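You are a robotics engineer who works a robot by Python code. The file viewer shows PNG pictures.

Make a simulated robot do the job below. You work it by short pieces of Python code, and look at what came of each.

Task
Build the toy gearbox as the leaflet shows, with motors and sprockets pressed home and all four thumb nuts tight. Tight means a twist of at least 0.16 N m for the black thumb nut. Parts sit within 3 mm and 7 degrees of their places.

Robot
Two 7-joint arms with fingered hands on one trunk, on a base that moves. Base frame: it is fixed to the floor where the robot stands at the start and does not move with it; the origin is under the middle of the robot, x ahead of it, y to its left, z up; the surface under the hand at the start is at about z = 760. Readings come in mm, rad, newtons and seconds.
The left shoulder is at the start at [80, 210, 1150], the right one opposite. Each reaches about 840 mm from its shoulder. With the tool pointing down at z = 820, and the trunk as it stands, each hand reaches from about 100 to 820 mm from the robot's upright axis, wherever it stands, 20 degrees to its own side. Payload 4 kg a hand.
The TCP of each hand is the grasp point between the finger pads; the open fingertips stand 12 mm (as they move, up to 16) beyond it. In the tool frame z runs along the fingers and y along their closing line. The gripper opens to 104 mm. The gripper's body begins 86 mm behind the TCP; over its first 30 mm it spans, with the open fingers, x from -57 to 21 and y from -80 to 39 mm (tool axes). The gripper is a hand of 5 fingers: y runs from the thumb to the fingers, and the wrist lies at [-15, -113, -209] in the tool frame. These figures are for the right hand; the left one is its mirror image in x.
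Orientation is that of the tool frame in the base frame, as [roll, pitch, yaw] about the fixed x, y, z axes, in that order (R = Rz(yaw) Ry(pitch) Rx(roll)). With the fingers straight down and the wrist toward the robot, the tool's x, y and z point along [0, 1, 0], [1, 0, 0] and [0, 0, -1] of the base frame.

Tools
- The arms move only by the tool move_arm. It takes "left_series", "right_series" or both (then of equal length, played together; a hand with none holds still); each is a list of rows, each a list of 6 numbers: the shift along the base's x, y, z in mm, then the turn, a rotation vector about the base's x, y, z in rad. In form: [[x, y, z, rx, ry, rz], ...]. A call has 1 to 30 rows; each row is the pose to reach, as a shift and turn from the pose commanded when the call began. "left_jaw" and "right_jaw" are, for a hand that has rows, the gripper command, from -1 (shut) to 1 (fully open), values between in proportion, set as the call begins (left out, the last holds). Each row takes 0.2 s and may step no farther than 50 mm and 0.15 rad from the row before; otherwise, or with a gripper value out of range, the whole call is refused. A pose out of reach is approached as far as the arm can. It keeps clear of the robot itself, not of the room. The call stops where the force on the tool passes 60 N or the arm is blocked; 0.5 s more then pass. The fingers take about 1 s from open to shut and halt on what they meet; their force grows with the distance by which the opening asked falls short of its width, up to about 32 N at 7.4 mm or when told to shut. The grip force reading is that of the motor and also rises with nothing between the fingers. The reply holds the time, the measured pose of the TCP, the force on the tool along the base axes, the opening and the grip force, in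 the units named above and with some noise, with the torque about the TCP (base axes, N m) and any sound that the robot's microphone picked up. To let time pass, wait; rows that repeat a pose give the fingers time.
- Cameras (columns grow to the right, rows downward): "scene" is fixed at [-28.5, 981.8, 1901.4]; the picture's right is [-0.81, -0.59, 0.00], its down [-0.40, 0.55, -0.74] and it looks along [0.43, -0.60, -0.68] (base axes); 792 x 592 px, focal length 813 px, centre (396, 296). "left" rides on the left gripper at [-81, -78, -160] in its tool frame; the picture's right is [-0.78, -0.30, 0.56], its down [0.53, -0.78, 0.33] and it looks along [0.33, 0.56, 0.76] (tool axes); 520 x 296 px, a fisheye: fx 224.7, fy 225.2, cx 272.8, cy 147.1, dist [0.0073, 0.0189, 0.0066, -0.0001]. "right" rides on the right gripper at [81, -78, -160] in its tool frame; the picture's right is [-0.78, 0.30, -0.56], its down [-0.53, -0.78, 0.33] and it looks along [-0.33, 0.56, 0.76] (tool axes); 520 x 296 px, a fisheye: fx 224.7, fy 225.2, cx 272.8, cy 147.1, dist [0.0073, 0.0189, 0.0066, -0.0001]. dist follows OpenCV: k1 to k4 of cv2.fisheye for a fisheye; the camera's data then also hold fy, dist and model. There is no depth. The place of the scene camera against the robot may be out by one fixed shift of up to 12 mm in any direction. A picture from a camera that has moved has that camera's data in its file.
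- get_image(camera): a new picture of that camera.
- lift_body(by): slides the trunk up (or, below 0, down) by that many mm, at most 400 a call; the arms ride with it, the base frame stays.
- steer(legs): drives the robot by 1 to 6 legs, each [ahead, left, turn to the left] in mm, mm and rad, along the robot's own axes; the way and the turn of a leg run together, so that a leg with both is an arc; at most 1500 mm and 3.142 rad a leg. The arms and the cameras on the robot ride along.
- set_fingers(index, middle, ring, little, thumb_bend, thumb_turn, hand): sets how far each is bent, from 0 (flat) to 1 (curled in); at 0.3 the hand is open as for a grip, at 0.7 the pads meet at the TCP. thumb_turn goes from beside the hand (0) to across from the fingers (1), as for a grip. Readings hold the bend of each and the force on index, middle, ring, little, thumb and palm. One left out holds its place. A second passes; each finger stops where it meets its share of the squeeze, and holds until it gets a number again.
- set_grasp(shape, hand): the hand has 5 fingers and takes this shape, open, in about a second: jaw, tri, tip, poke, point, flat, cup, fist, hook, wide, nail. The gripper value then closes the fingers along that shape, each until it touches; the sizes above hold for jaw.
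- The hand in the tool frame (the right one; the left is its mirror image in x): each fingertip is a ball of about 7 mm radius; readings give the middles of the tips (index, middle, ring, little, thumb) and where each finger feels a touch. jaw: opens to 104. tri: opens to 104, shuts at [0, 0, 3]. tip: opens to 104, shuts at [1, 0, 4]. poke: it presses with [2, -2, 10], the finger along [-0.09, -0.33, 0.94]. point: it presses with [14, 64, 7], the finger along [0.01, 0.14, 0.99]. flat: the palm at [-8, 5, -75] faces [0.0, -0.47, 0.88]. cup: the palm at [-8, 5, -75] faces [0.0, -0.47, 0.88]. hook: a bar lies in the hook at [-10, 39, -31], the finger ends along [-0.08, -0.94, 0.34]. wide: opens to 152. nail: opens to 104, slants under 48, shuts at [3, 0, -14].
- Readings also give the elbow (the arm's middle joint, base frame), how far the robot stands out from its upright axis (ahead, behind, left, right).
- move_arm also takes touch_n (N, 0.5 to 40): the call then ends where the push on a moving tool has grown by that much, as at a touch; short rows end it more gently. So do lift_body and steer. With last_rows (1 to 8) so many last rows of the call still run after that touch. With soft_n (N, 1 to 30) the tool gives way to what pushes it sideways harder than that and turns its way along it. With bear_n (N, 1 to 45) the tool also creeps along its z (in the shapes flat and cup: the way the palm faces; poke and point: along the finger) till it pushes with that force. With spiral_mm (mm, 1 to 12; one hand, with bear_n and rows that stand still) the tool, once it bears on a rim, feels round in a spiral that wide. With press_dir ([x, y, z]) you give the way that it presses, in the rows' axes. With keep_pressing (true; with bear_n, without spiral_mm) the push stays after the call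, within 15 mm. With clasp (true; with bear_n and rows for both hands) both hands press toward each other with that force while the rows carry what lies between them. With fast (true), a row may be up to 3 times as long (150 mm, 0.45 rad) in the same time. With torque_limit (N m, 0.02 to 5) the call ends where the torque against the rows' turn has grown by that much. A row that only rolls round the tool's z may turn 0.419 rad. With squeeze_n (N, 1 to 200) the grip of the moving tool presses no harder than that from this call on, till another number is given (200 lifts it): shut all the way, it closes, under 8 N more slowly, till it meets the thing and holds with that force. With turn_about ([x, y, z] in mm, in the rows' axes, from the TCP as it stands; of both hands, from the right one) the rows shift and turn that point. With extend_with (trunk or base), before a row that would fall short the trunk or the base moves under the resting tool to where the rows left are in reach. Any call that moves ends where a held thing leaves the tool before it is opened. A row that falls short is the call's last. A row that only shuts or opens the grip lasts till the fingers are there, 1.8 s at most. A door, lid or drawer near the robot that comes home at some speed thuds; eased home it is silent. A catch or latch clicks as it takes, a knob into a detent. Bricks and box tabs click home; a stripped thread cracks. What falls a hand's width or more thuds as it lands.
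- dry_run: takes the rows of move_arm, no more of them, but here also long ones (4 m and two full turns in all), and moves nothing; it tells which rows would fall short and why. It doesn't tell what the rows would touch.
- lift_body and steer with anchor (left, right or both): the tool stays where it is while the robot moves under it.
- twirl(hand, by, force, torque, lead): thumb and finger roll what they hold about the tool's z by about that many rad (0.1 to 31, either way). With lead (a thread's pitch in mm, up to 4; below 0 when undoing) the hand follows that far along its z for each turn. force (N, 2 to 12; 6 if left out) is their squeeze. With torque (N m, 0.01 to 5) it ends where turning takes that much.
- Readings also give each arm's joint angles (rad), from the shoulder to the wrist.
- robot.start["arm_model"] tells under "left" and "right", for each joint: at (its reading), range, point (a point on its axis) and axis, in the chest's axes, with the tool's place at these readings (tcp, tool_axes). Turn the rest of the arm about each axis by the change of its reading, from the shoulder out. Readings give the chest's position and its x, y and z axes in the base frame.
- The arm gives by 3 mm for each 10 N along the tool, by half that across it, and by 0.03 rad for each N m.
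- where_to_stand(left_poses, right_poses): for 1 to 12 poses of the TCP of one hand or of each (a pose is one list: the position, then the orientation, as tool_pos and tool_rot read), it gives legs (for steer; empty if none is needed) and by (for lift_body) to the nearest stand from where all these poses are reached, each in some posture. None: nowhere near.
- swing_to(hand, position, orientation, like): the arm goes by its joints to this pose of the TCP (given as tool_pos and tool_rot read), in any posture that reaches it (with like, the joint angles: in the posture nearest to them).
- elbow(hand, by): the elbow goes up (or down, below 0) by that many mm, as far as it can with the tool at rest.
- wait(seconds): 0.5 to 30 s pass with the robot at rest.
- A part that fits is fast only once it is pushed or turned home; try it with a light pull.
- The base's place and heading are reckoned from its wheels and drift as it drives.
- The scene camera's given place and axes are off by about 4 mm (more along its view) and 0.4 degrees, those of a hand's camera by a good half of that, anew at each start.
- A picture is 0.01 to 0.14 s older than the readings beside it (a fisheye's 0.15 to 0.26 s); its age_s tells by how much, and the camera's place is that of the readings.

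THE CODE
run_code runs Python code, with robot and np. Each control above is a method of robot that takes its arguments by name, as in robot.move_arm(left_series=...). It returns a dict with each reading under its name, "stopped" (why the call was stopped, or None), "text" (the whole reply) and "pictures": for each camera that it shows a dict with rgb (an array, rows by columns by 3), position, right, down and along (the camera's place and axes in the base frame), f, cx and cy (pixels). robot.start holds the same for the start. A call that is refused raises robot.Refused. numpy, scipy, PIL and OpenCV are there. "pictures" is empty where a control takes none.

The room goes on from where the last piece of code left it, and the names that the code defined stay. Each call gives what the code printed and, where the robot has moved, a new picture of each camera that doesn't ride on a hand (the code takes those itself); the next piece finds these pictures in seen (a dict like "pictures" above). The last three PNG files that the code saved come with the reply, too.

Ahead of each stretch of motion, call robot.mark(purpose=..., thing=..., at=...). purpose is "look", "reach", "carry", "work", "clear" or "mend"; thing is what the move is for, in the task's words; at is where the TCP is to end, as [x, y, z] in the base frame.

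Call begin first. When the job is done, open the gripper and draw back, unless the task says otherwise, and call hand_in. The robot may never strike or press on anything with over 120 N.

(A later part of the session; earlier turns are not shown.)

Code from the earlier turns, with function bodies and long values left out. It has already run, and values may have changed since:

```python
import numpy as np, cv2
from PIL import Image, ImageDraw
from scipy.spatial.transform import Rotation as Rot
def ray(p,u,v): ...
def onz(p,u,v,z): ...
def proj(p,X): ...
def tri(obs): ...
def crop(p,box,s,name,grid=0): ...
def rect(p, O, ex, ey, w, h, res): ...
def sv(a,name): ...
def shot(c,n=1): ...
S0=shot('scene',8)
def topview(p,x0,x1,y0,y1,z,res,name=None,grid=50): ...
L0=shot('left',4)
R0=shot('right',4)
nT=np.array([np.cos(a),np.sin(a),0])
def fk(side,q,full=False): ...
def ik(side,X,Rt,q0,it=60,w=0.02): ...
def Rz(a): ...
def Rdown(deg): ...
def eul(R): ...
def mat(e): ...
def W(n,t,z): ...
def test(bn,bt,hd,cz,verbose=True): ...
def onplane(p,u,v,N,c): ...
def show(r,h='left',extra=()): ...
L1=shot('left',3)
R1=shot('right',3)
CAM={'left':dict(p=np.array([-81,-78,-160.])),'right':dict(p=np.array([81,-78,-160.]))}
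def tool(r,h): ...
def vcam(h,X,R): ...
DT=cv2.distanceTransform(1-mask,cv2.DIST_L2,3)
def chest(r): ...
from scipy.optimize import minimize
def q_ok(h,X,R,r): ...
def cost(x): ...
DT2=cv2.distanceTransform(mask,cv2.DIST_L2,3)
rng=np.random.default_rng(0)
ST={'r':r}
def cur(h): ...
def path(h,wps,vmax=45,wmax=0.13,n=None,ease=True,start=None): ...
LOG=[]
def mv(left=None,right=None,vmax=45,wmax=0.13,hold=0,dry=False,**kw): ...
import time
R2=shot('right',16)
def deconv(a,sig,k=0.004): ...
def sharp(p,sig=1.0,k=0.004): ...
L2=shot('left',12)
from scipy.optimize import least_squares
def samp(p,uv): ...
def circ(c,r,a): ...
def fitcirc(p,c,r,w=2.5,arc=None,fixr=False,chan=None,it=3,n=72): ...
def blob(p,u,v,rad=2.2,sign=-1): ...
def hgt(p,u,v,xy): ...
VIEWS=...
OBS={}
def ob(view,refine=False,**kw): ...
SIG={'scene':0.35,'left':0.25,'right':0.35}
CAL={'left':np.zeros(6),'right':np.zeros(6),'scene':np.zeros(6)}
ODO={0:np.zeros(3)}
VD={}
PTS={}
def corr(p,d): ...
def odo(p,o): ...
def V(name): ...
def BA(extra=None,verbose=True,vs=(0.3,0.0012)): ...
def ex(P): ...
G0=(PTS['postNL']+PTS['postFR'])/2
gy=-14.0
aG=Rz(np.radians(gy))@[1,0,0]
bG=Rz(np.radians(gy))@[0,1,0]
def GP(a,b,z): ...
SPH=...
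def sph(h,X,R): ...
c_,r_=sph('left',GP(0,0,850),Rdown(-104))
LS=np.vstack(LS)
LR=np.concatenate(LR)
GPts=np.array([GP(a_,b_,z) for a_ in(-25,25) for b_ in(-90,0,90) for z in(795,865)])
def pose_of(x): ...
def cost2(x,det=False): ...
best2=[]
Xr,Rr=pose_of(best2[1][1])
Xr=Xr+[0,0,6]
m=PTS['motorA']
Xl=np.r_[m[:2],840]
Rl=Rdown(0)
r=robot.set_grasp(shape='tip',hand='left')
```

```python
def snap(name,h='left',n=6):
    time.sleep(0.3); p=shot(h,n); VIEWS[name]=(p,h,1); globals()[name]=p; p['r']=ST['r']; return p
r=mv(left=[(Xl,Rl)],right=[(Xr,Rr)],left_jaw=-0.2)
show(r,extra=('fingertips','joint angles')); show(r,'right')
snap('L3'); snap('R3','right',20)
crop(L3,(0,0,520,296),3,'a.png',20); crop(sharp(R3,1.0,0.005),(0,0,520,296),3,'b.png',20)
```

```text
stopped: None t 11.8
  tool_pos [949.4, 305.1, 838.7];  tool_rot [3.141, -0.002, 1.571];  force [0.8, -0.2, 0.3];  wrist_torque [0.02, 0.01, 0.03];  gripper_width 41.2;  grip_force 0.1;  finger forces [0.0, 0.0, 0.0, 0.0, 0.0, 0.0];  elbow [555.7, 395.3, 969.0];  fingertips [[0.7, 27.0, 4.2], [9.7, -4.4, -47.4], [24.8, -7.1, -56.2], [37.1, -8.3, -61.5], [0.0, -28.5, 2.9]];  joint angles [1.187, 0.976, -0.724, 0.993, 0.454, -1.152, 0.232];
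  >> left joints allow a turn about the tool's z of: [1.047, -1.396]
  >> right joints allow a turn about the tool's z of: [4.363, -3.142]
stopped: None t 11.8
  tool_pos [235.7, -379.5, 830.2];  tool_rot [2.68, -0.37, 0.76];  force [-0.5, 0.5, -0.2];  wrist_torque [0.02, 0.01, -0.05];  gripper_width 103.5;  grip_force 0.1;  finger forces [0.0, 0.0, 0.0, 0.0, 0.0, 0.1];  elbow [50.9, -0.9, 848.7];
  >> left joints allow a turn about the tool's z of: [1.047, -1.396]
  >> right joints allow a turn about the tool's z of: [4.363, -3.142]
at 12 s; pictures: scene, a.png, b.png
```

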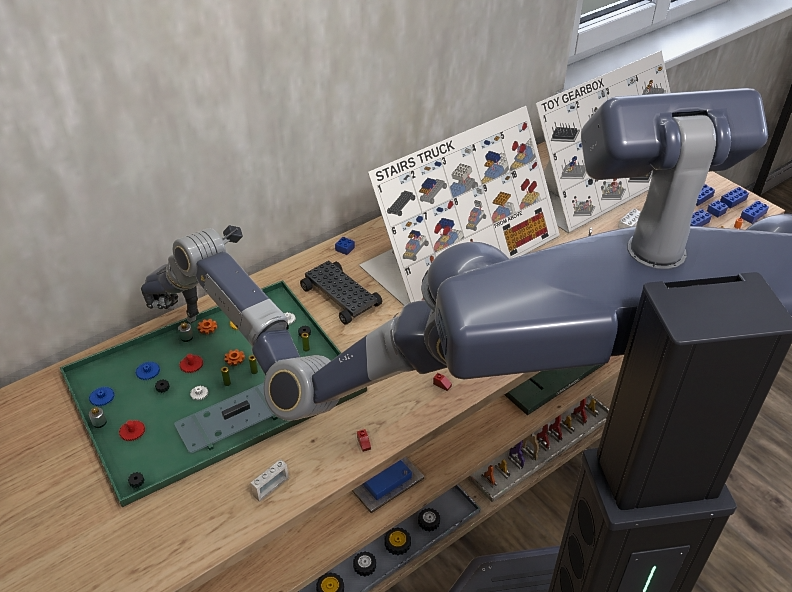

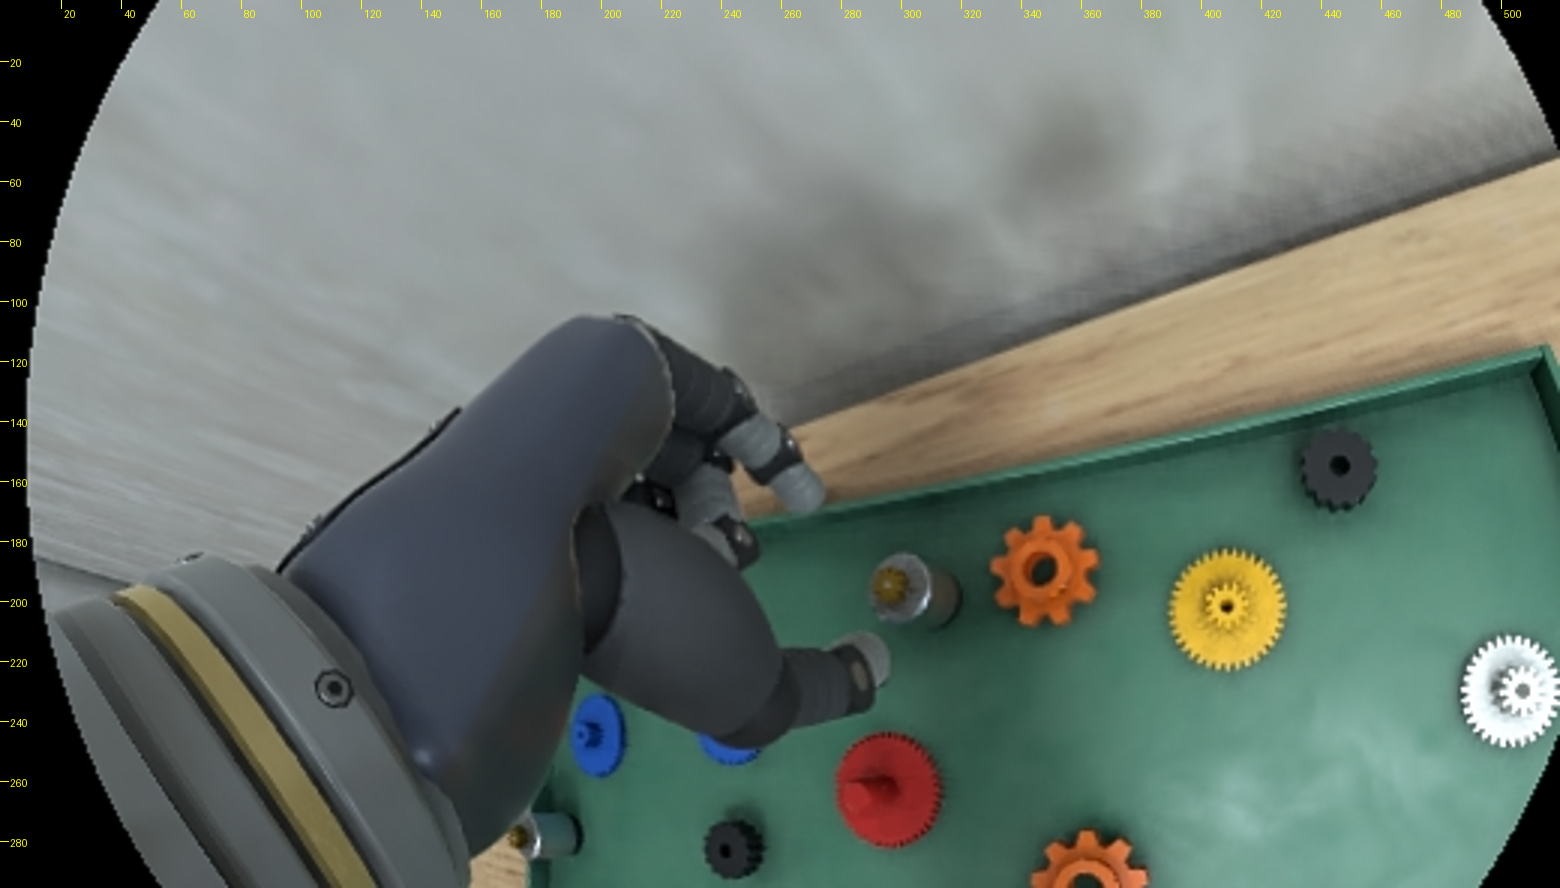

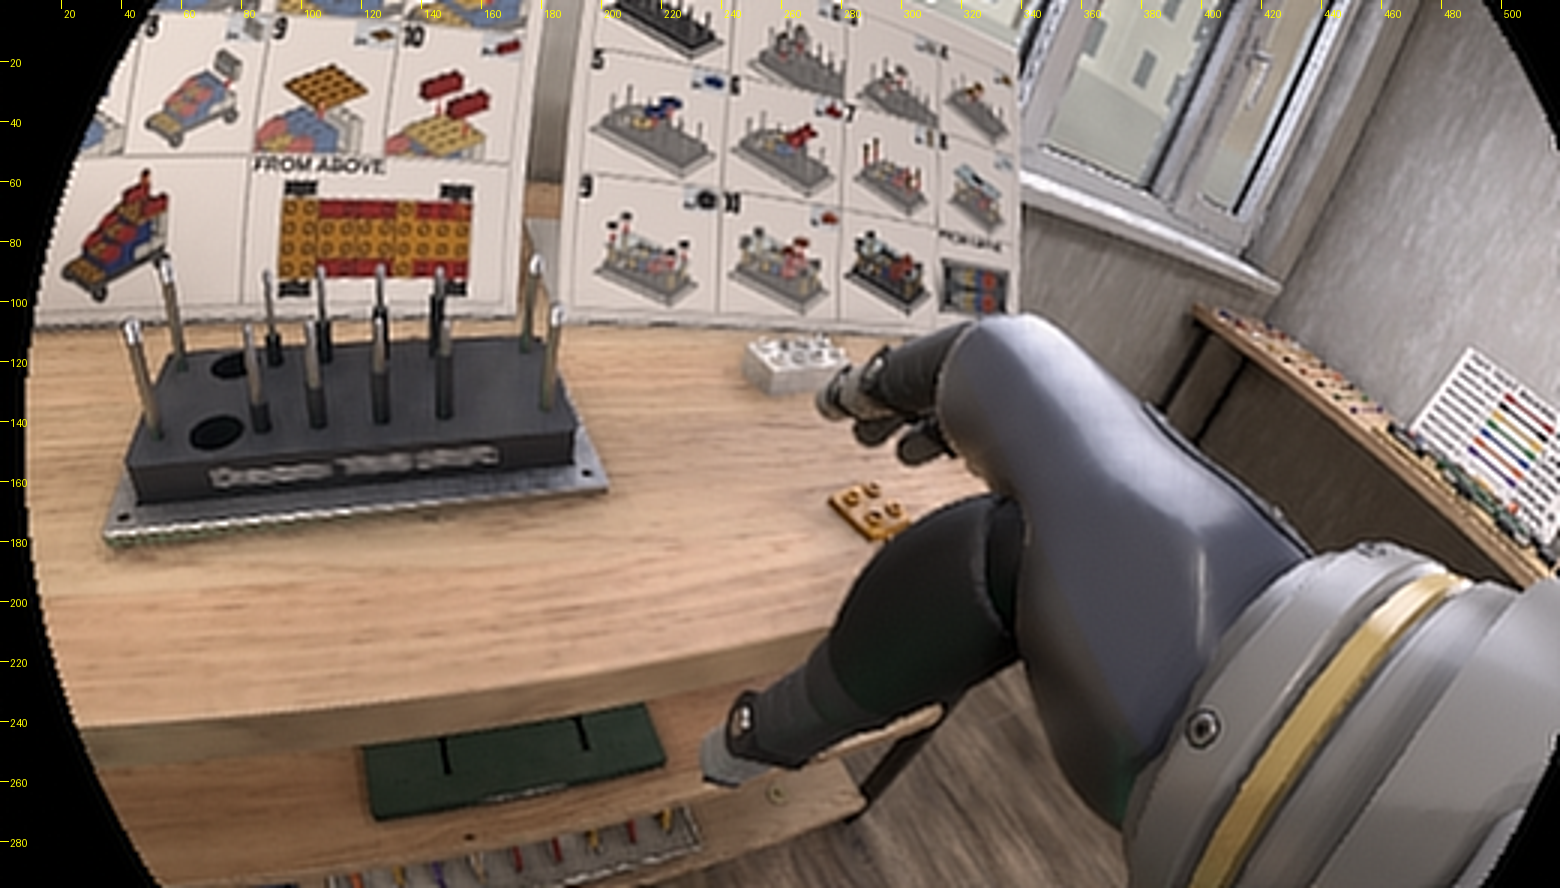

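```python
def overlay(p,box,s,name,pts=(),curves=(),grid=10,gain=1,gamma=1):
    a=255*(np.clip(p['rgb']*gain,0,255)/255)**gamma
    im=crop(a,box,s,None,grid); d=ImageDraw.Draw(im)
    T=lambda uv:((uv[0]-box[0]+.5)*s,(uv[1]-box[1]+.5)*s)
    for X in pts:
        x,y=T(proj(p,X)); d.line([(x-5,y),(x+5,y)],fill=(255,0,255)); d.line([(x,y-5),(x,y+5)],fill=(255,0,255))
    for Cv in curves:
        for uv in proj(p,Cv):
            x,y=T(uv); d.ellipse([x-1,y-1,x+1,y+1],fill=(0,255,255))
    if name: im.save(name)
    return im
A36=np.linspace(0,2*np.pi,36,endpoint=False)
def ball(p,X,r=7):
    d=X-p['position']; d/=np.linalg.norm(d); u=np.cross(d,[0,0,1]); u/=np.linalg.norm(u); v=np.cross(d,u)
    return X+r*(np.outer(np.cos(A36),u)+np.outer(np.sin(A36),v))
def tips(r,h='left'):
    X,R=tool(r,h); return X+np.array(r[f'{h}_fingertips'])@R.T
p=V('L3'); t=tips(r)
overlay(p,(245,140,385,290),8,'a.png',pts=[PTS[k] for k in('motorA','sprB','redA')],curves=[ball(p,t[0]),ball(p,t[4]),circ(np.r_[PTS['motorA'][:2],797],11,A36),circ(np.r_[PTS['motorA'][:2],769],11,A36)])
overlay(p,(160,220,270,296),10,'b.png',pts=[PTS[k] for k in('nutC',)])
q=sharp(V('R3'),1.0,0.005)
overlay(q,(25,75,210,190),8,'c.png',pts=[PTS[k] for k in('postFL','postNL','postFR','pocF','pocN','scrNL')],gamma=0.7)
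print([ (k,proj(p,PTS[k]).round(1)) for k in ('nutB','yelB','whiteA')])
```

```text
[('nutB', array([446.7, 155.5])), ('yelB', array([408.6, 202.8])), ('whiteA', array([508.3, 231.5]))]
at 12 s; pictures: a.png, b.png, c.png
```

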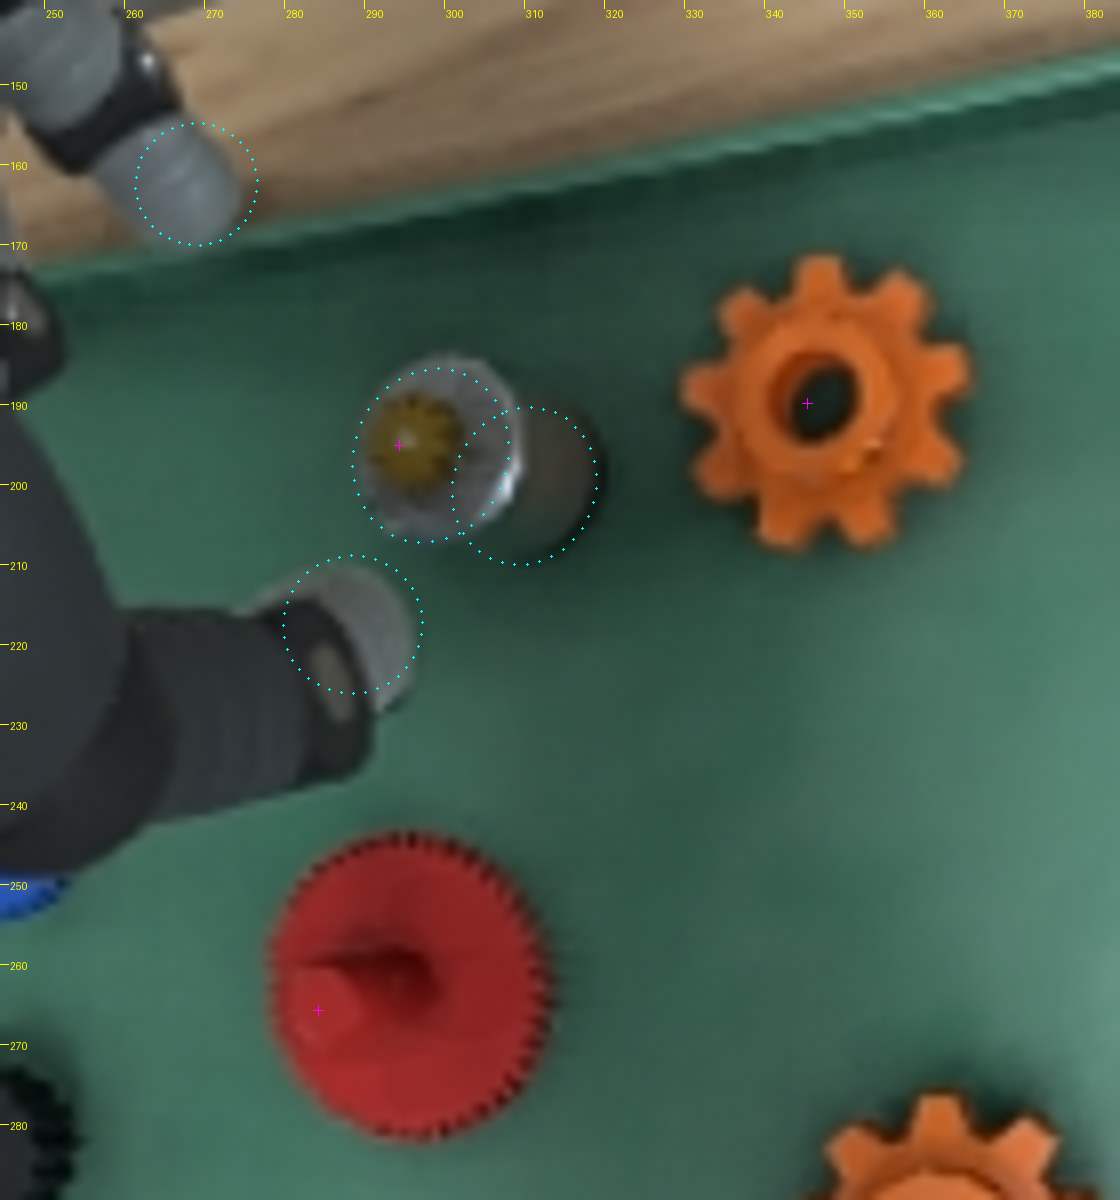

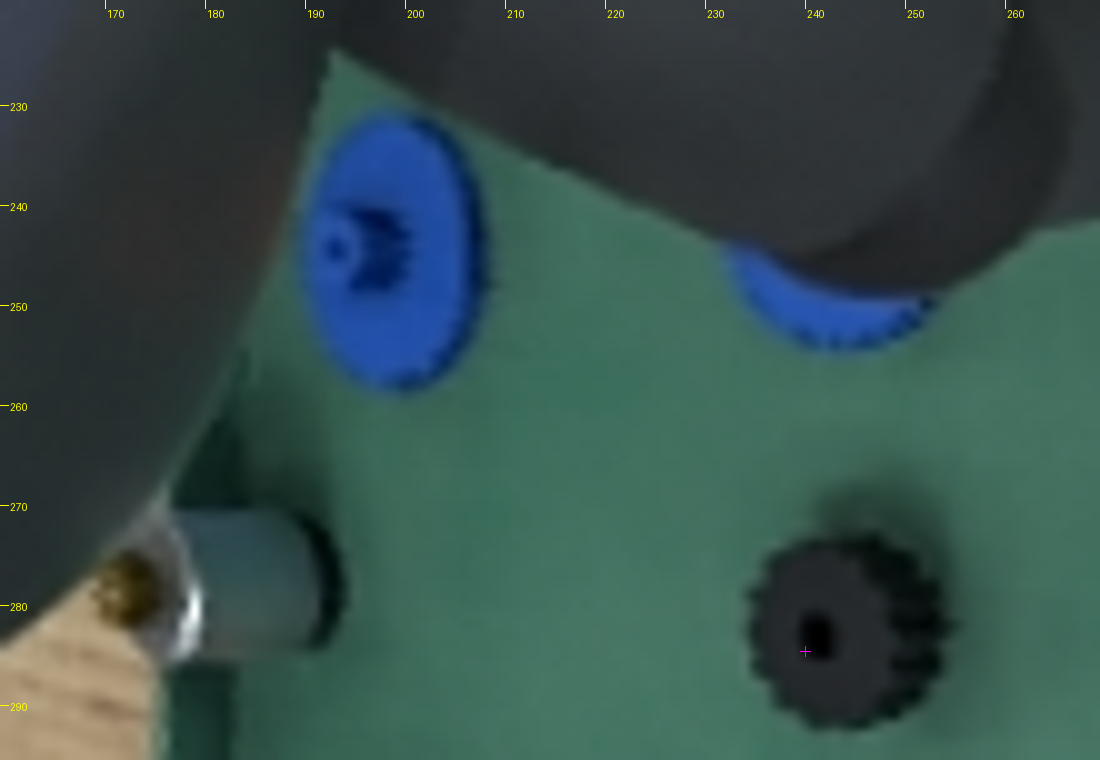

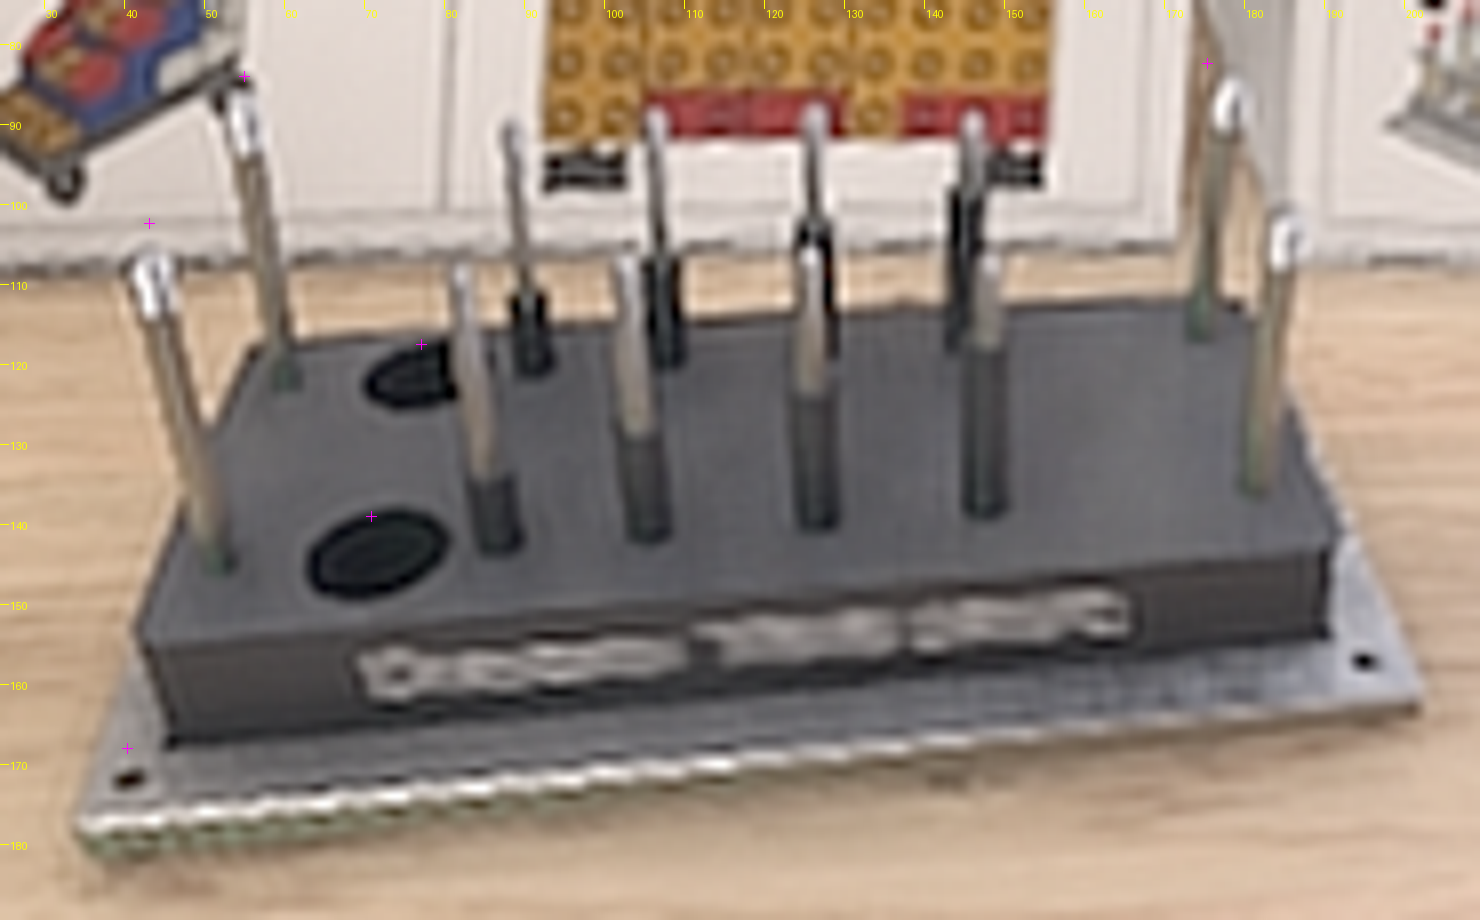

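```python
ob('L3',2.6,nutB=(446,155),yelB=(408.6,202),whiteA=(507,230),nutC=(241.2,283))
ob('L3',1.6,blueB=(193.2,244.2))
ob('L3',motorA=(295.2,194.3),sprB=(346,189),redA=(284.4,264.8),motorB=(171.3,278.6))
ob('R3',1.8,scrNL=(40.6,171.8),scrNR=(195,157))
ob('R3',pocN=(71.6,143.6),pocF=(77.7,121.3),postNL=(43.2,106.3),postFL=(54.4,86.6),postFR=(178.4,84.6),postNR=(185.5,101.2))
TIP=[('L3',0,(266.7,163.0)),('L3',4,(287.5,218.8))]
def ex(P):
    o=[]
    for g in (['sp1','sp2','sp3','sp4'],['nutA','nutB','nutC'],['whiteA','whiteB','yelA','yelB','blueA','blueB'],['sprA','sprB'],['motorA','motorB'],['scrFL','scrNL','scrFR'],['pocF','pocN'],['postFL','postNL','postFR'],['cvFR','cvNR','cvFL','cvNL','cvbF','cvbN','cvs1','cvs2','cvs3'],['knot1','knot2']):
        z=np.array([P[k][2] for k in g]); o+=list((z-z.mean())/0.3)
    o.append((P['knot1'][2]-760)/2)
    for v,i,uv in TIP:
        p0,c,e=VIEWS[v]; o+=list((proj(corr(p0,CAL[c]),tips(p0['r'],c)[i])-uv)/0.8)
    return o
BA(ex)
for k,v in PTS.items(): print(k,v.round(1))
print({k:v.round(4).tolist() for k,v in VD.items()})
```

```text
cost 62.8
left [2.4 1.8 4. ] [ 0.1  1.3 -2.2] sd [0.5 0.5 0.9] [1.5 1.6 1.6]
right [ 2.4  0.6 -0.6] [-4.5  1.9  2.8] sd [1.3 1.2 1.1] [2.1 2.3 1.9]
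scene [ 5.6 -2.4 -1.5] [1.2 4.6 0. ] sd [3.5 4.  2.1] [2.7 2.6 2.1]
odo {0: array([-1.35328258, -0.5533758 ,  0.00416084])}
  bad S0 cvbF [ 0.3 -1. ]
  bad L1 postFR [-0.1 -1.6]
sp1 [739.8 191.1 802.9]
sp2 [762.  242.8 802.4]
sp3 [781.6 292.7 802.6]
sp4 [801.7 345.5 802.8]
nutA [768.2 162.9 777.4]
nutB [911.4 161.9 777.4]
nutC [888.2 424.  777.3]
blueA [945.  411.2 776.1]
yelB [894.6 215.7 776.2]
yelA [648.5 229.2 776. ]
cvFR [727.1 310.  773.3]
cvNR [680.5 328.6 773.3]
cvFL [789.  466.3 773.3]
cvNL [742.6 484.6 773.3]
scrFL [ 495.3 -213.   768. ]
scrNL [ 403.3 -190.3  768. ]
cvbF [772.9 425.3 773.2]
cvbN [728.3 444.4 773.3]
cvs1 [743.6 352.  773.4]
cvs2 [752.4 374.4 773.4]
cvs3 [762.3 399.4 773.3]
knot2 [ 511.5 -351.1  759.5]
knot1 [589.7 350.7 759.6]
whiteA [825.7 150.8 775.9]
whiteB [826.2 393.2 776.1]
motorA [950.3 305.8 800.2]
sprA [833.9 292.2 775.3]
sprB [937.1 263.  775.4]
redA [891.6 350.2 787.2]
postFL [ 470.2 -223.5  838.8]
postNL [ 421.7 -211.9  838.5]
pocF [ 463.9 -247.4  788.2]
pocN [ 415.1 -235.6  788.2]
scrFR [ 448.1 -407.4  768. ]
postFR [ 429.7 -385.3  838.6]
blueB [964.4 502.7 776.1]
motorB [919.2 543.2 800. ]
{'S0': [0.0062, -0.0027, -0.0017, 0.0, 0.0001, 0.0], 'L0': [0.0762, -0.0879, -0.1041, 0.001, 0.0007, -0.0003], 'R0': [-0.0705, -0.1091, -0.0913, 0.0009, -0.0011, 0.0007], 'L1': [-0.0957, 0.1389, 0.0362, -0.0007, -0.0003, 0.0003], 'R1': [0.1364, 0.2249, -0.0578, -0.0015, 0.0008, -0.0008], 'L2': [0.1742, -0.0531, 0.3566, 0.0005, -0.0001, -0.0004], 'L3': [-0.0878, 0.0416, -0.2106, -0.0008, -0.0002, 0.0001], 'R3': [-0.0119, -0.1024, 0.136, 0.0002, 0.0004, 0.0004]}
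at 12 s; pictures: none, as the robot has not moved
```

```python
m=PTS['motorA']
for v in ('L2','L3'):
    p=V(v)
    for z in (790,792,794):
        c,rr,e=fitcirc(p,np.r_[m[:2],z],11,w=1.8); print(v,z,c.round(1),round(rr,2),round(e,2))
    for z in (762,764,766):
        c,rr,e=fitcirc(p,np.r_[m[:2],z],11,w=1.8,arc=(150,260),fixr=True); print(v,'bot',z,c.round(1),round(rr,2),round(e,2))
    for k,r0 in (('yelB',19),('redA',22)):
        for z in (765,767,769):
            c,rr,e=fitcirc(p,np.r_[PTS[k][:2],z],r0); print(v,k,z,c.round(1),round(rr,2))
p=V('R3')
G0=(PTS['postNL']+PTS['postFR'])/2; d=PTS['postFL']-PTS['postFR']; gy=-np.degrees(np.arctan2(d[0],d[1])); print(gy,np.linalg.norm(d))
aG=Rz(np.radians(gy))@[1,0,0]; bG=Rz(np.radians(gy))@[0,1,0]
for nm,uv in dict(w=(82,107.3),y=(102.8,106),b=(125.5,105.6),r=(148,106),cw=(85.6,134.3),cy=(104.3,128.8),cb=(126,123.7),cr=(147.7,118.3),bw=(86.6,142.3),br=(147.7,137.8),post=(51.3,144.3),postR=(181.3,134.7)).items():
    X=onplane(p,*uv,aG,G0@aG-25); print(nm,round((X-G0)@bG,1),round(X[2],1))
for nm,uv in dict(w=(88.3,89.5),y=(106.5,88),b=(126.4,87.3),r=(146,88.3)).items():
    X=onplane(p,*uv,aG,G0@aG+25); print(nm,round((X-G0)@bG,1),round(X[2],1))
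for v in('R3','R1','L1'):
  for k in('pocN','pocF'):
    print(v,k,fitcirc(V(v),PTS[k],12,w=3))
```

```text
L2 790 [951.5 306.2 790. ] 12.04 0.33
L2 792 [950.3 306.  792. ] 11.95 0.33
L2 794 [949.1 305.7 794. ] 11.86 0.3
L2 bot 762 [950.5 305.7 762. ] 11 0.2
L2 bot 764 [949.4 305.5 764. ] 11 0.19
L2 bot 766 [948.4 305.3 766. ] 11 0.18
L2 yelB 765 [895.6 215.1 765. ] 18.52
L2 yelB 767 [894.8 215.5 767. ] 18.39
L2 yelB 769 [894.1 215.9 769. ] 18.27
L2 redA 765 [891.6 350.8 765. ] 21.75
L2 redA 767 [890.9 350.2 767. ] 21.6
L2 redA 769 [890.1 349.6 769. ] 21.45
L3 790 [950.6 305.6 790. ] 11.6 0.4
L3 792 [950. 305. 792.] 11.65 0.29
L3 794 [949.2 304.2 794. ] 11.57 0.28
L3 bot 762 [949.6 306.  762. ] 11 0.23
L3 bot 764 [951.5 306.6 764. ] 11 0.12
L3 bot 766 [950.9 306.  766. ] 11 0.11
L3 yelB 765 [895.2 215.5 765. ] 18.45
L3 yelB 767 [895.1 215.6 767. ] 18.3
L3 yelB 769 [894.8 215.8 769. ] 18.2
L3 redA 765 [891.6 350.5 765. ] 21.83
L3 redA 767 [891.4 349.5 767. ] 21.57
L3 redA 769 [891.3 348.4 769. ] 21.39
-14.061075170930005 166.8318654057913
w 38.3 834.4
y 14.0 834.7
b -12.4 834.0
r -39.0 832.6
cw 38.9 799.1
cy 14.9 805.0
cb -12.3 810.2
cr -39.0 816.2
bw 39.6 787.7
br -39.2 787.9
post 85.1 788.8
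postR -84.0 789.5
w 39.0 833.1
y 14.5 834.3
b -12.3 834.7
r -39.1 833.0
R3 pocN (array([ 414.52388072, -235.43483328,  788.20787066]), np.float64(11.393483719788673), np.float64(0.1394559412682348))
R3 pocF (array([ 463.4431904 , -247.07660438,  788.18692042]), np.float64(11.137652303142797), np.float64(0.3757252582125865))
R1 pocN (array([ 415.45240647, -235.36167922,  788.20787066]), np.float64(11.559495517030971), np.float64(0.21534072813262828))
R1 pocF (array([ 463.81112928, -247.35432341,  788.18692042]), np.float64(11.54392702171364), np.float64(0.42317249520261946))
L1 pocN (array([ 416.22991792, -235.93447464,  788.20787066]), np.float64(11.330285862238624), np.float64(0.6704586669192558))
L1 pocF (array([ 464.24216772, -246.78549302,  788.18692042]), np.float64(11.678720215049932), np.float64(0.3492626621746764))
at 12 s; pictures: none, as the robot has not moved
```

```python
def mid(r): t=np.array(r['left_fingertips']); return (t[0]+t[4])/2
def still(n=1,**kw):
    ST['r']=robot.move_arm(left_series=[[0]*6]*n,**kw); LOG.append(ST['r']); return ST['r']
def pinch_at(X,R,m=(0.3,-0.5,3.7)): return np.array(X,float)-R@np.array(m)
R=Rdown(0)
r=mv(left=[(pinch_at([950.2,305.7,788],R),R)],vmax=22)
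show(r,extra=('fingertips',))
snap('L4'); p=V('L4'); t=tips(r); print(t[[0,4]].round(1),t[[0,4]].mean(0))
overlay(p,(235,135,335,245),9,'a.png',pts=[PTS['motorA']],curves=[ball(p,t[0]),ball(p,t[4]),circ(np.r_[PTS['motorA'][:2],792],11.5,A36)])
```

```text
stopped: None t 13.2
  tool_pos [952.1, 306.3, 790.8];  tool_rot [3.141, -0.002, 1.571];  force [0.0, -0.2, 0.0];  wrist_torque [0.03, -0.01, 0.02];  gripper_width 41.2;  grip_force 0.0;  finger forces [0.1, 0.0, 0.0, 0.1, 0.0, 0.0];  elbow [546.1, 390.9, 957.3];  fingertips [[0.7, 27.0, 4.2], [9.7, -4.4, -47.4], [24.8, -7.1, -56.2], [37.1, -8.3, -61.5], [0.0, -28.5, 2.9]];
  >> left joints allow a turn about the tool's z of: [1.047, -1.222]
[[979.1 307.  786.6]
 [923.6 306.3 787.9]] [951.35203134 306.65694785 787.25026323]
at 13 s; pictures: scene, a.png
```

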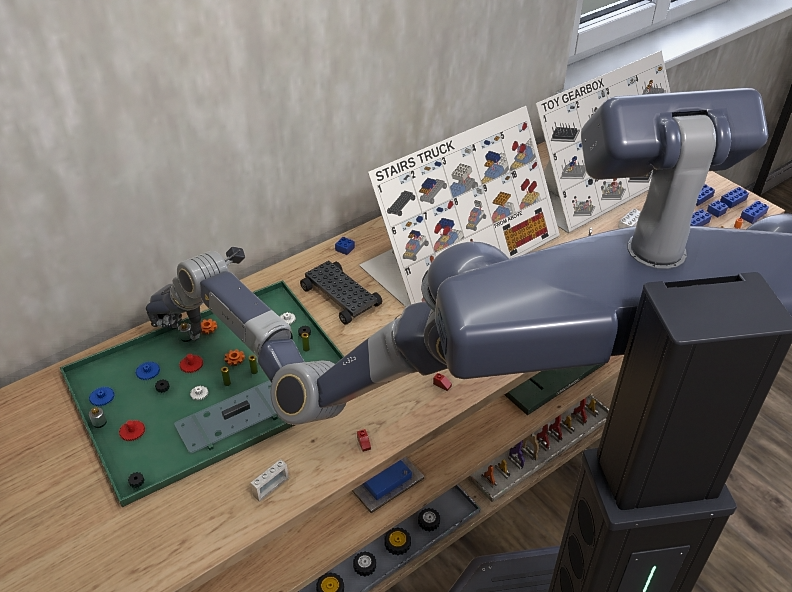

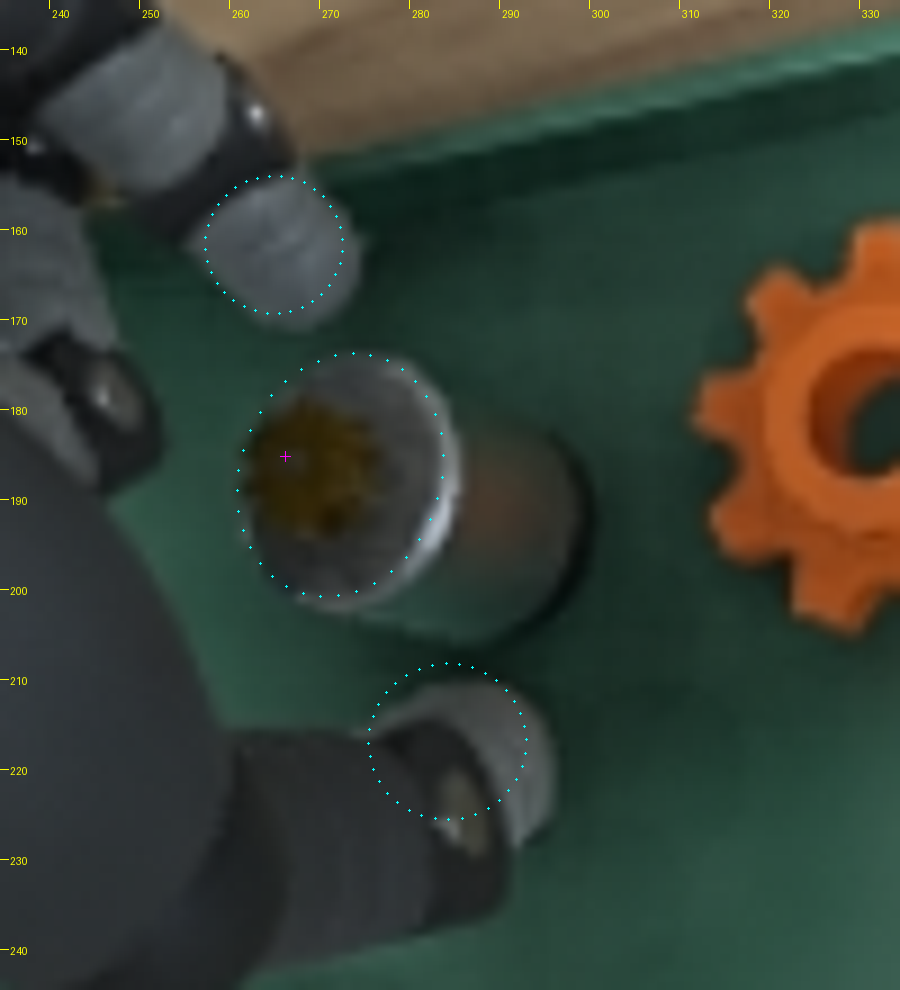

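```python
rr_=[robot.get_image(camera='left') for _ in range(8)]
print(rr_[0].keys()); print(rr_[0]['text'])
for q in rr_: print(q['pictures']['left']['position'],q['pictures']['left']['along'],q.get('left_tool_pos'))
for v in ('L1','L2','L3','L4'):
    p=VIEWS[v][0]
    if 'r' in p:
        X,R=tool(p['r'],'left'); print(v,R.T@(p['position']-X),R.T@p['along'],R.T@p['right'])
```

```text
dict_keys(['stopped', 'text', 'taken', 'pictures'])
taken
[872.8 225.2 948.7] [ 0.5563  0.3346 -0.7606] None
[872.8 225.2 948.7] [ 0.5563  0.3346 -0.7606] None
[872.8 225.2 948.7] [ 0.5563  0.3346 -0.7606] None
[872.8 225.2 948.7] [ 0.5563  0.3346 -0.7606] None
[872.8 225.2 948.7] [ 0.5563  0.3346 -0.7606] None
[872.8 225.2 948.7] [ 0.5563  0.3346 -0.7606] None
[872.8 225.2 948.7] [ 0.5563  0.3346 -0.7606] None
[872.8 225.2 948.7] [ 0.5563  0.3346 -0.7606] None
L3 [ -79.26705472  -77.42216743 -158.70476372] [0.33226644 0.55781732 0.76059678] [-0.77535534 -0.29748784  0.5569742 ]
L4 [ -80.76788508  -79.2228264  -158.10883124] [0.33296482 0.55591687 0.76159705] [-0.7753546  -0.29818767  0.55667378]
at 13 s; pictures: none, as the robot has not moved
```

```python
EX={'left':[],'right':[]}
def addex(h,p,r):
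    X,R=tool(r,h); Rc_=np.array([p['right'],p['down'],p['along']]).T
    EX[h].append(np.r_[R.T@(p['position']-X),Rot.from_matrix(R.T@Rc_@CAM0[h].T).as_rotvec()])
CAM0={h:Rot.from_matrix(CAM[h]['R']).as_matrix() for h in CAM}
addex('left',L0,robot.start); addex('right',R0,robot.start)
EX['left'].append(np.r_[CAM['left']['p'],0,0,0]); EX['right'].append(np.r_[CAM['right']['p'],0,0,0])
addex('left',L2,LOG[0]); addex('right',R2,LOG[0]); addex('left',L3,LOG[1]); addex('right',R3,LOG[1]); addex('left',L4,LOG[2])
for h in EX: print(np.array(EX[h]).round(4)); 
def updex():
    for h in EX:
        e=np.mean(EX[h],0); CAM[h]['p']=e[:3]; CAM[h]['R']=Rot.from_rotvec(e[3:]).as_matrix()@CAM0[h]
updex()
def ctool(p,h='left'):
    Rc_=Rot.from_matrix(np.array([p['right'],p['down'],p['along']]).T).as_matrix(); R=Rc_@CAM[h]['R'].T
    return p['position']-R@CAM[h]['p'],R
def tips(p,h='left'):
    X,R=ctool(p,h); return X+np.array(p['r'][f'{h}_fingertips'])@R.T
print(ctool(L3)[0],ctool(L4)[0],eul(ctool(L4)[1]))
ob('L4',motorA=(266.7,185.7))
TIP=[('L3',0,(266.7,163.0)),('L3',4,(287.5,218.8))]
def ex(P):
    o=[]
    for g in (['sp1','sp2','sp3','sp4'],['nutA','nutB','nutC'],['whiteA','whiteB','yelA','yelB','blueA','blueB'],['sprA','sprB'],['motorA','motorB'],['scrFL','scrNL','scrFR'],['pocF','pocN'],['postFL','postNL','postFR'],['cvFR','cvNR','cvFL','cvNL','cvbF','cvbN','cvs1','cvs2','cvs3'],['knot1','knot2']):
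        z=np.array([P[k][2] for k in g]); o+=list((z-z.mean())/0.3)
    o.append((P['knot1'][2]-760)/2)
    for v,i,uv in TIP:
        p0,c,e=VIEWS[v]; o+=list((proj(corr(p0,CAL[c]),tips(p0,c)[i])-uv)/0.8)
    return o
p=V('L4')
print([proj(p,PTS[k]).round(1) for k in ('nutB','yelB','sprB')])
crop(L4,(300,120,520,296),6,'a.png',10)
```

```text
[[-8.062470e+01 -7.800850e+01 -1.587374e+02  3.000000e-04  3.600000e-03
   2.700000e-03]
 [-8.070180e+01 -7.848940e+01 -1.585752e+02  0.000000e+00  0.000000e+00
   0.000000e+00]
 [-8.020590e+01 -7.700650e+01 -1.589283e+02 -6.000000e-04 -1.000000e-03
   2.000000e-03]
 [-7.926710e+01 -7.742220e+01 -1.587048e+02 -1.900000e-03  1.600000e-03
   4.400000e-03]
 [-8.076790e+01 -7.922280e+01 -1.581088e+02  2.000000e-04  2.000000e-03
   3.800000e-03]]
[[ 7.881830e+01 -7.881720e+01 -1.595326e+02 -1.800000e-03 -7.000000e-04
  -2.400000e-03]
 [ 8.240220e+01 -7.797290e+01 -1.593017e+02  0.000000e+00  0.000000e+00
   0.000000e+00]
 [ 8.044270e+01 -7.887630e+01 -1.596195e+02 -9.000000e-04 -2.000000e-04
   8.000000e-04]
 [ 8.102480e+01 -7.926480e+01 -1.595844e+02  9.000000e-04 -1.100000e-03
  -2.300000e-03]]
[950.38860295 306.05755682 838.93960991] [950.90488836 305.87254671 790.30840159] [-3.14155648e+00 -2.75805553e-03  1.56979602e+00]
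[array([455.1, 134.9]), array([408.1, 195.2]), array([329.4, 179.5])]
at 13 s; pictures: a.png
```

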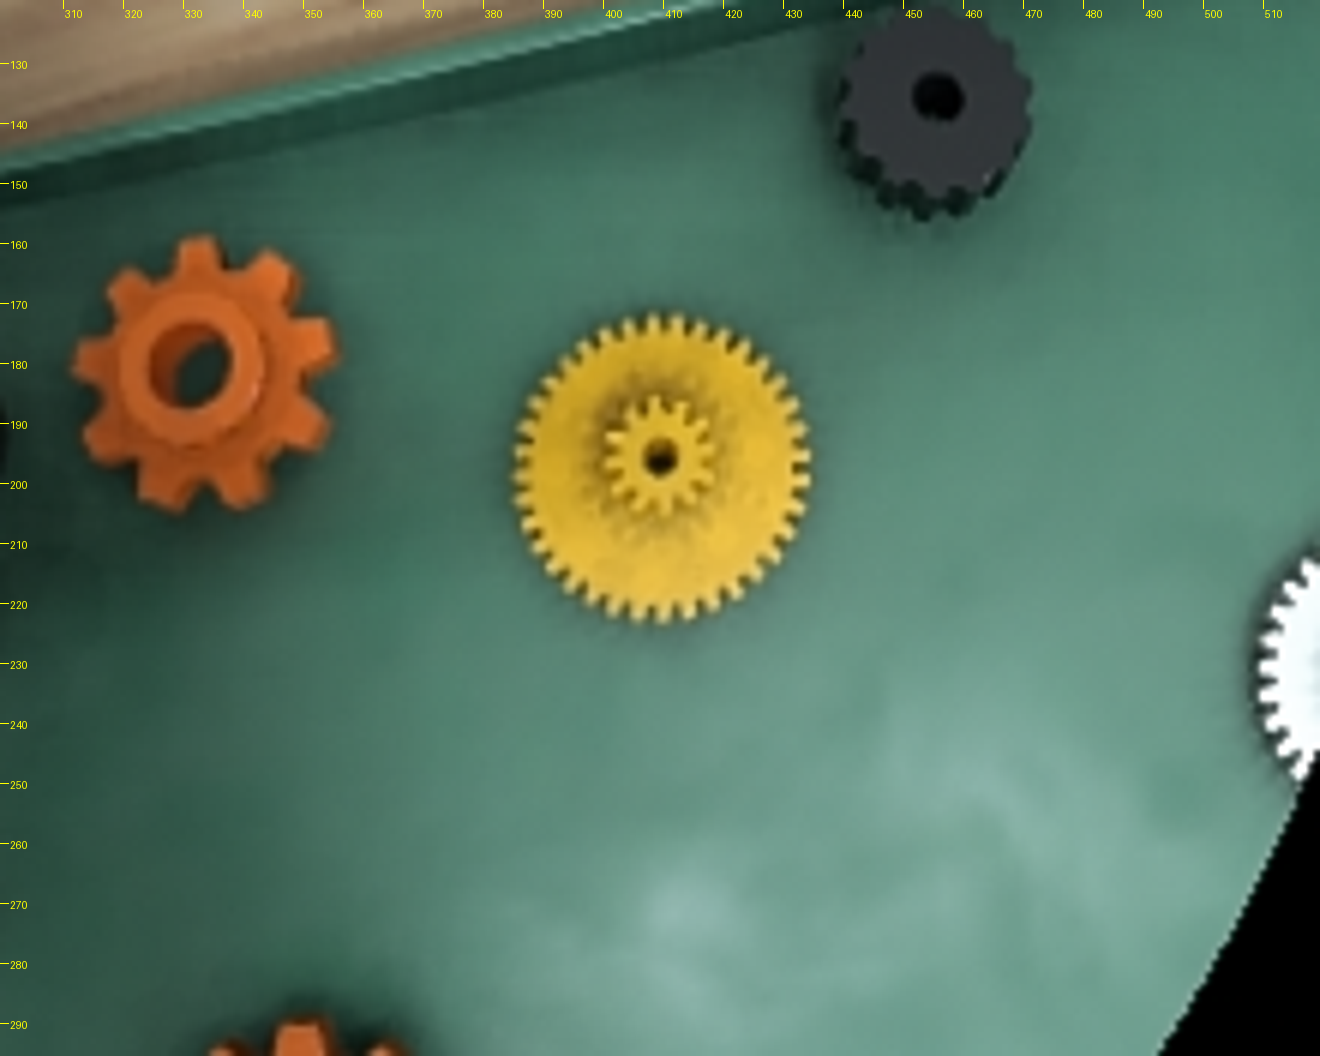

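```python
ob('L4',3.5,nutB=(455.7,135.4),yelB=(409.4,195.6)); ob('L4',sprB=(331.2,179.9))
BA(ex)
print(PTS['motorA'],PTS['knot1'],PTS['yelB'],PTS['pocF'],PTS['pocN'])
print({k:v.round(4).tolist() for k,v in VD.items()})
r=robot.wait(seconds=0.5); ST['r']=r; show(r)
snap('L4b'); print(L4b['position'],L4['position'],L4b['along'],L4['along'],blob(L4b,409.4,195.6,3.5),blob(L4,409.4,195.6,3.5)); addex('left',L4b,r); updex(); del VIEWS['L4b']
p=V('L4'); t=tips(L4); print(t[[0,4]].mean(0))
```

```text
cost 73.0
left [1.3 1.2 4.1] [-1.1  2.3 -1.8] sd [0.5 0.5 0.9] [1.4 1.5 1.6]
right [ 2.5 -0.  -0.9] [-4.7  1.2  2.7] sd [1.3 1.2 1.1] [2.1 2.3 1.9]
scene [ 4.2 -2.9 -1.1] [1.  5.3 0. ] sd [3.5 3.9 2. ] [2.7 2.6 2.1]
odo {0: array([-0.98137142, -0.49969706,  0.00387616])}
  bad S0 cvbF [ 0.3 -1. ]
  bad L1 postFR [-0.1 -1.6]
[950.37409299 306.03213588 801.24690383] [590.3752297  350.96932749 760.17485942] [894.45394749 216.03093337 777.0671204 ] [ 464.28831504 -247.09268203  788.67887524] [ 415.47884856 -235.27260161  788.69956819]
{'S0': [0.0047, -0.0032, -0.0012, 0.0, 0.0002, 0.0], 'L0': [0.0691, -0.0962, -0.129, 0.0012, 0.0005, -0.0004], 'R0': [-0.0673, -0.1208, -0.1012, 0.0009, -0.0011, 0.0007], 'L1': [-0.0669, 0.1991, 0.0344, -0.0009, -0.0001, 0.0004], 'R1': [0.1397, 0.2312, -0.0591, -0.0015, 0.0008, -0.0008], 'L2': [0.3108, -0.0279, 0.268, 0.0005, 0.0005, -0.0], 'L3': [0.1075, 0.1702, -0.4208, -0.0011, 0.0006, 0.0007], 'R3': [-0.0165, -0.1104, 0.1395, 0.0002, 0.0004, 0.0004], 'L4': [-0.2946, -0.1882, 0.3164, 0.0001, -0.0011, -0.001]}
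stopped: None t 13.7
  tool_pos [952.0, 306.3, 791.0];  tool_rot [3.141, -0.002, 1.571];  force [-0.1, -0.3, -0.2];  wrist_torque [0.02, 0.02, 0.01];  gripper_width 41.2;  grip_force 0.1;  finger forces [0.1, 0.0, 0.0, 0.0, 0.0, 0.0];  elbow [546.1, 390.9, 957.3];
[872.7 225.2 948.9] [872.8 225.2 948.7] [ 0.5563  0.3346 -0.7606] [ 0.5563  0.3346 -0.7606] (np.float64(409.27138867363686), np.float64(196.73849477415726)) (np.float64(409.69256576270647), np.float64(196.52215725579813))
[950.35642933 306.30417996 786.84232838]
at 14 s; pictures: scene
```

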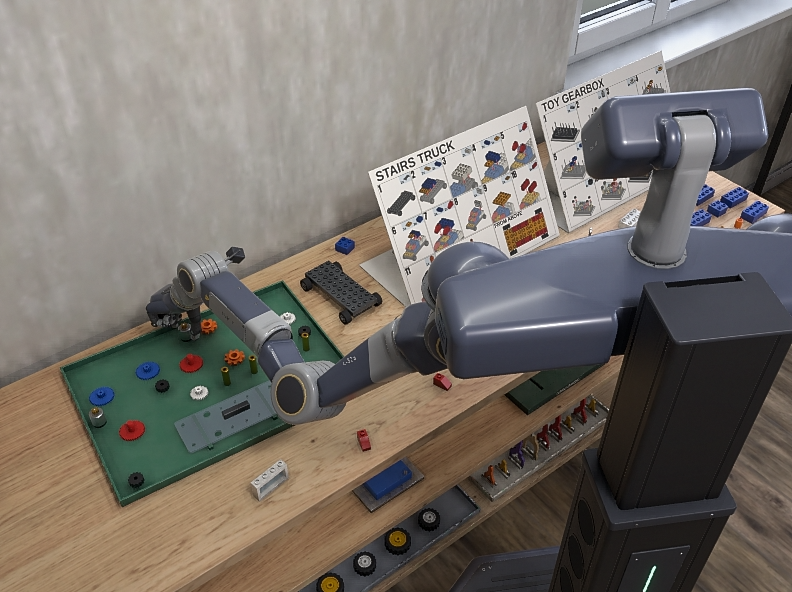

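```python
r=still(1,left_jaw=-1,squeeze_n=20); show(r,extra=('fingertips',))
snap('L5'); p=V('L5'); t=tips(L5); print(t[[0,4]].round(1),t[[0,4]].mean(0))
overlay(p,(235,135,335,245),9,'a.png',pts=[PTS['motorA']],curves=[ball(p,t[0]),ball(p,t[4]),circ(np.r_[PTS['motorA'][:2],793],11.5,A36)],gamma=0.7)
```

```text
stopped: None t 15.4
  tool_pos [952.0, 306.4, 790.8];  tool_rot [3.141, -0.002, 1.571];  force [0.3, -0.1, -0.5];  wrist_torque [0.04, -0.03, 0.01];  gripper_width 18.6;  grip_force 19.7;  finger forces [19.3, 0.0, 0.0, 0.0, 19.2, 0.0];  elbow [546.1, 390.9, 957.3];  fingertips [[0.5, 14.4, 4.0], [8.6, -4.1, -51.8], [25.2, -7.2, -60.4], [36.4, -8.3, -66.0], [-1.2, -17.0, 3.0]];
  >> left joints allow a turn about the tool's z of: [1.047, -1.222]
[[965.5 306.6 786.4]
 [934.1 304.9 787.4]] [949.75203958 305.71646709 786.87078501]
at 15 s; pictures: scene, a.png
```

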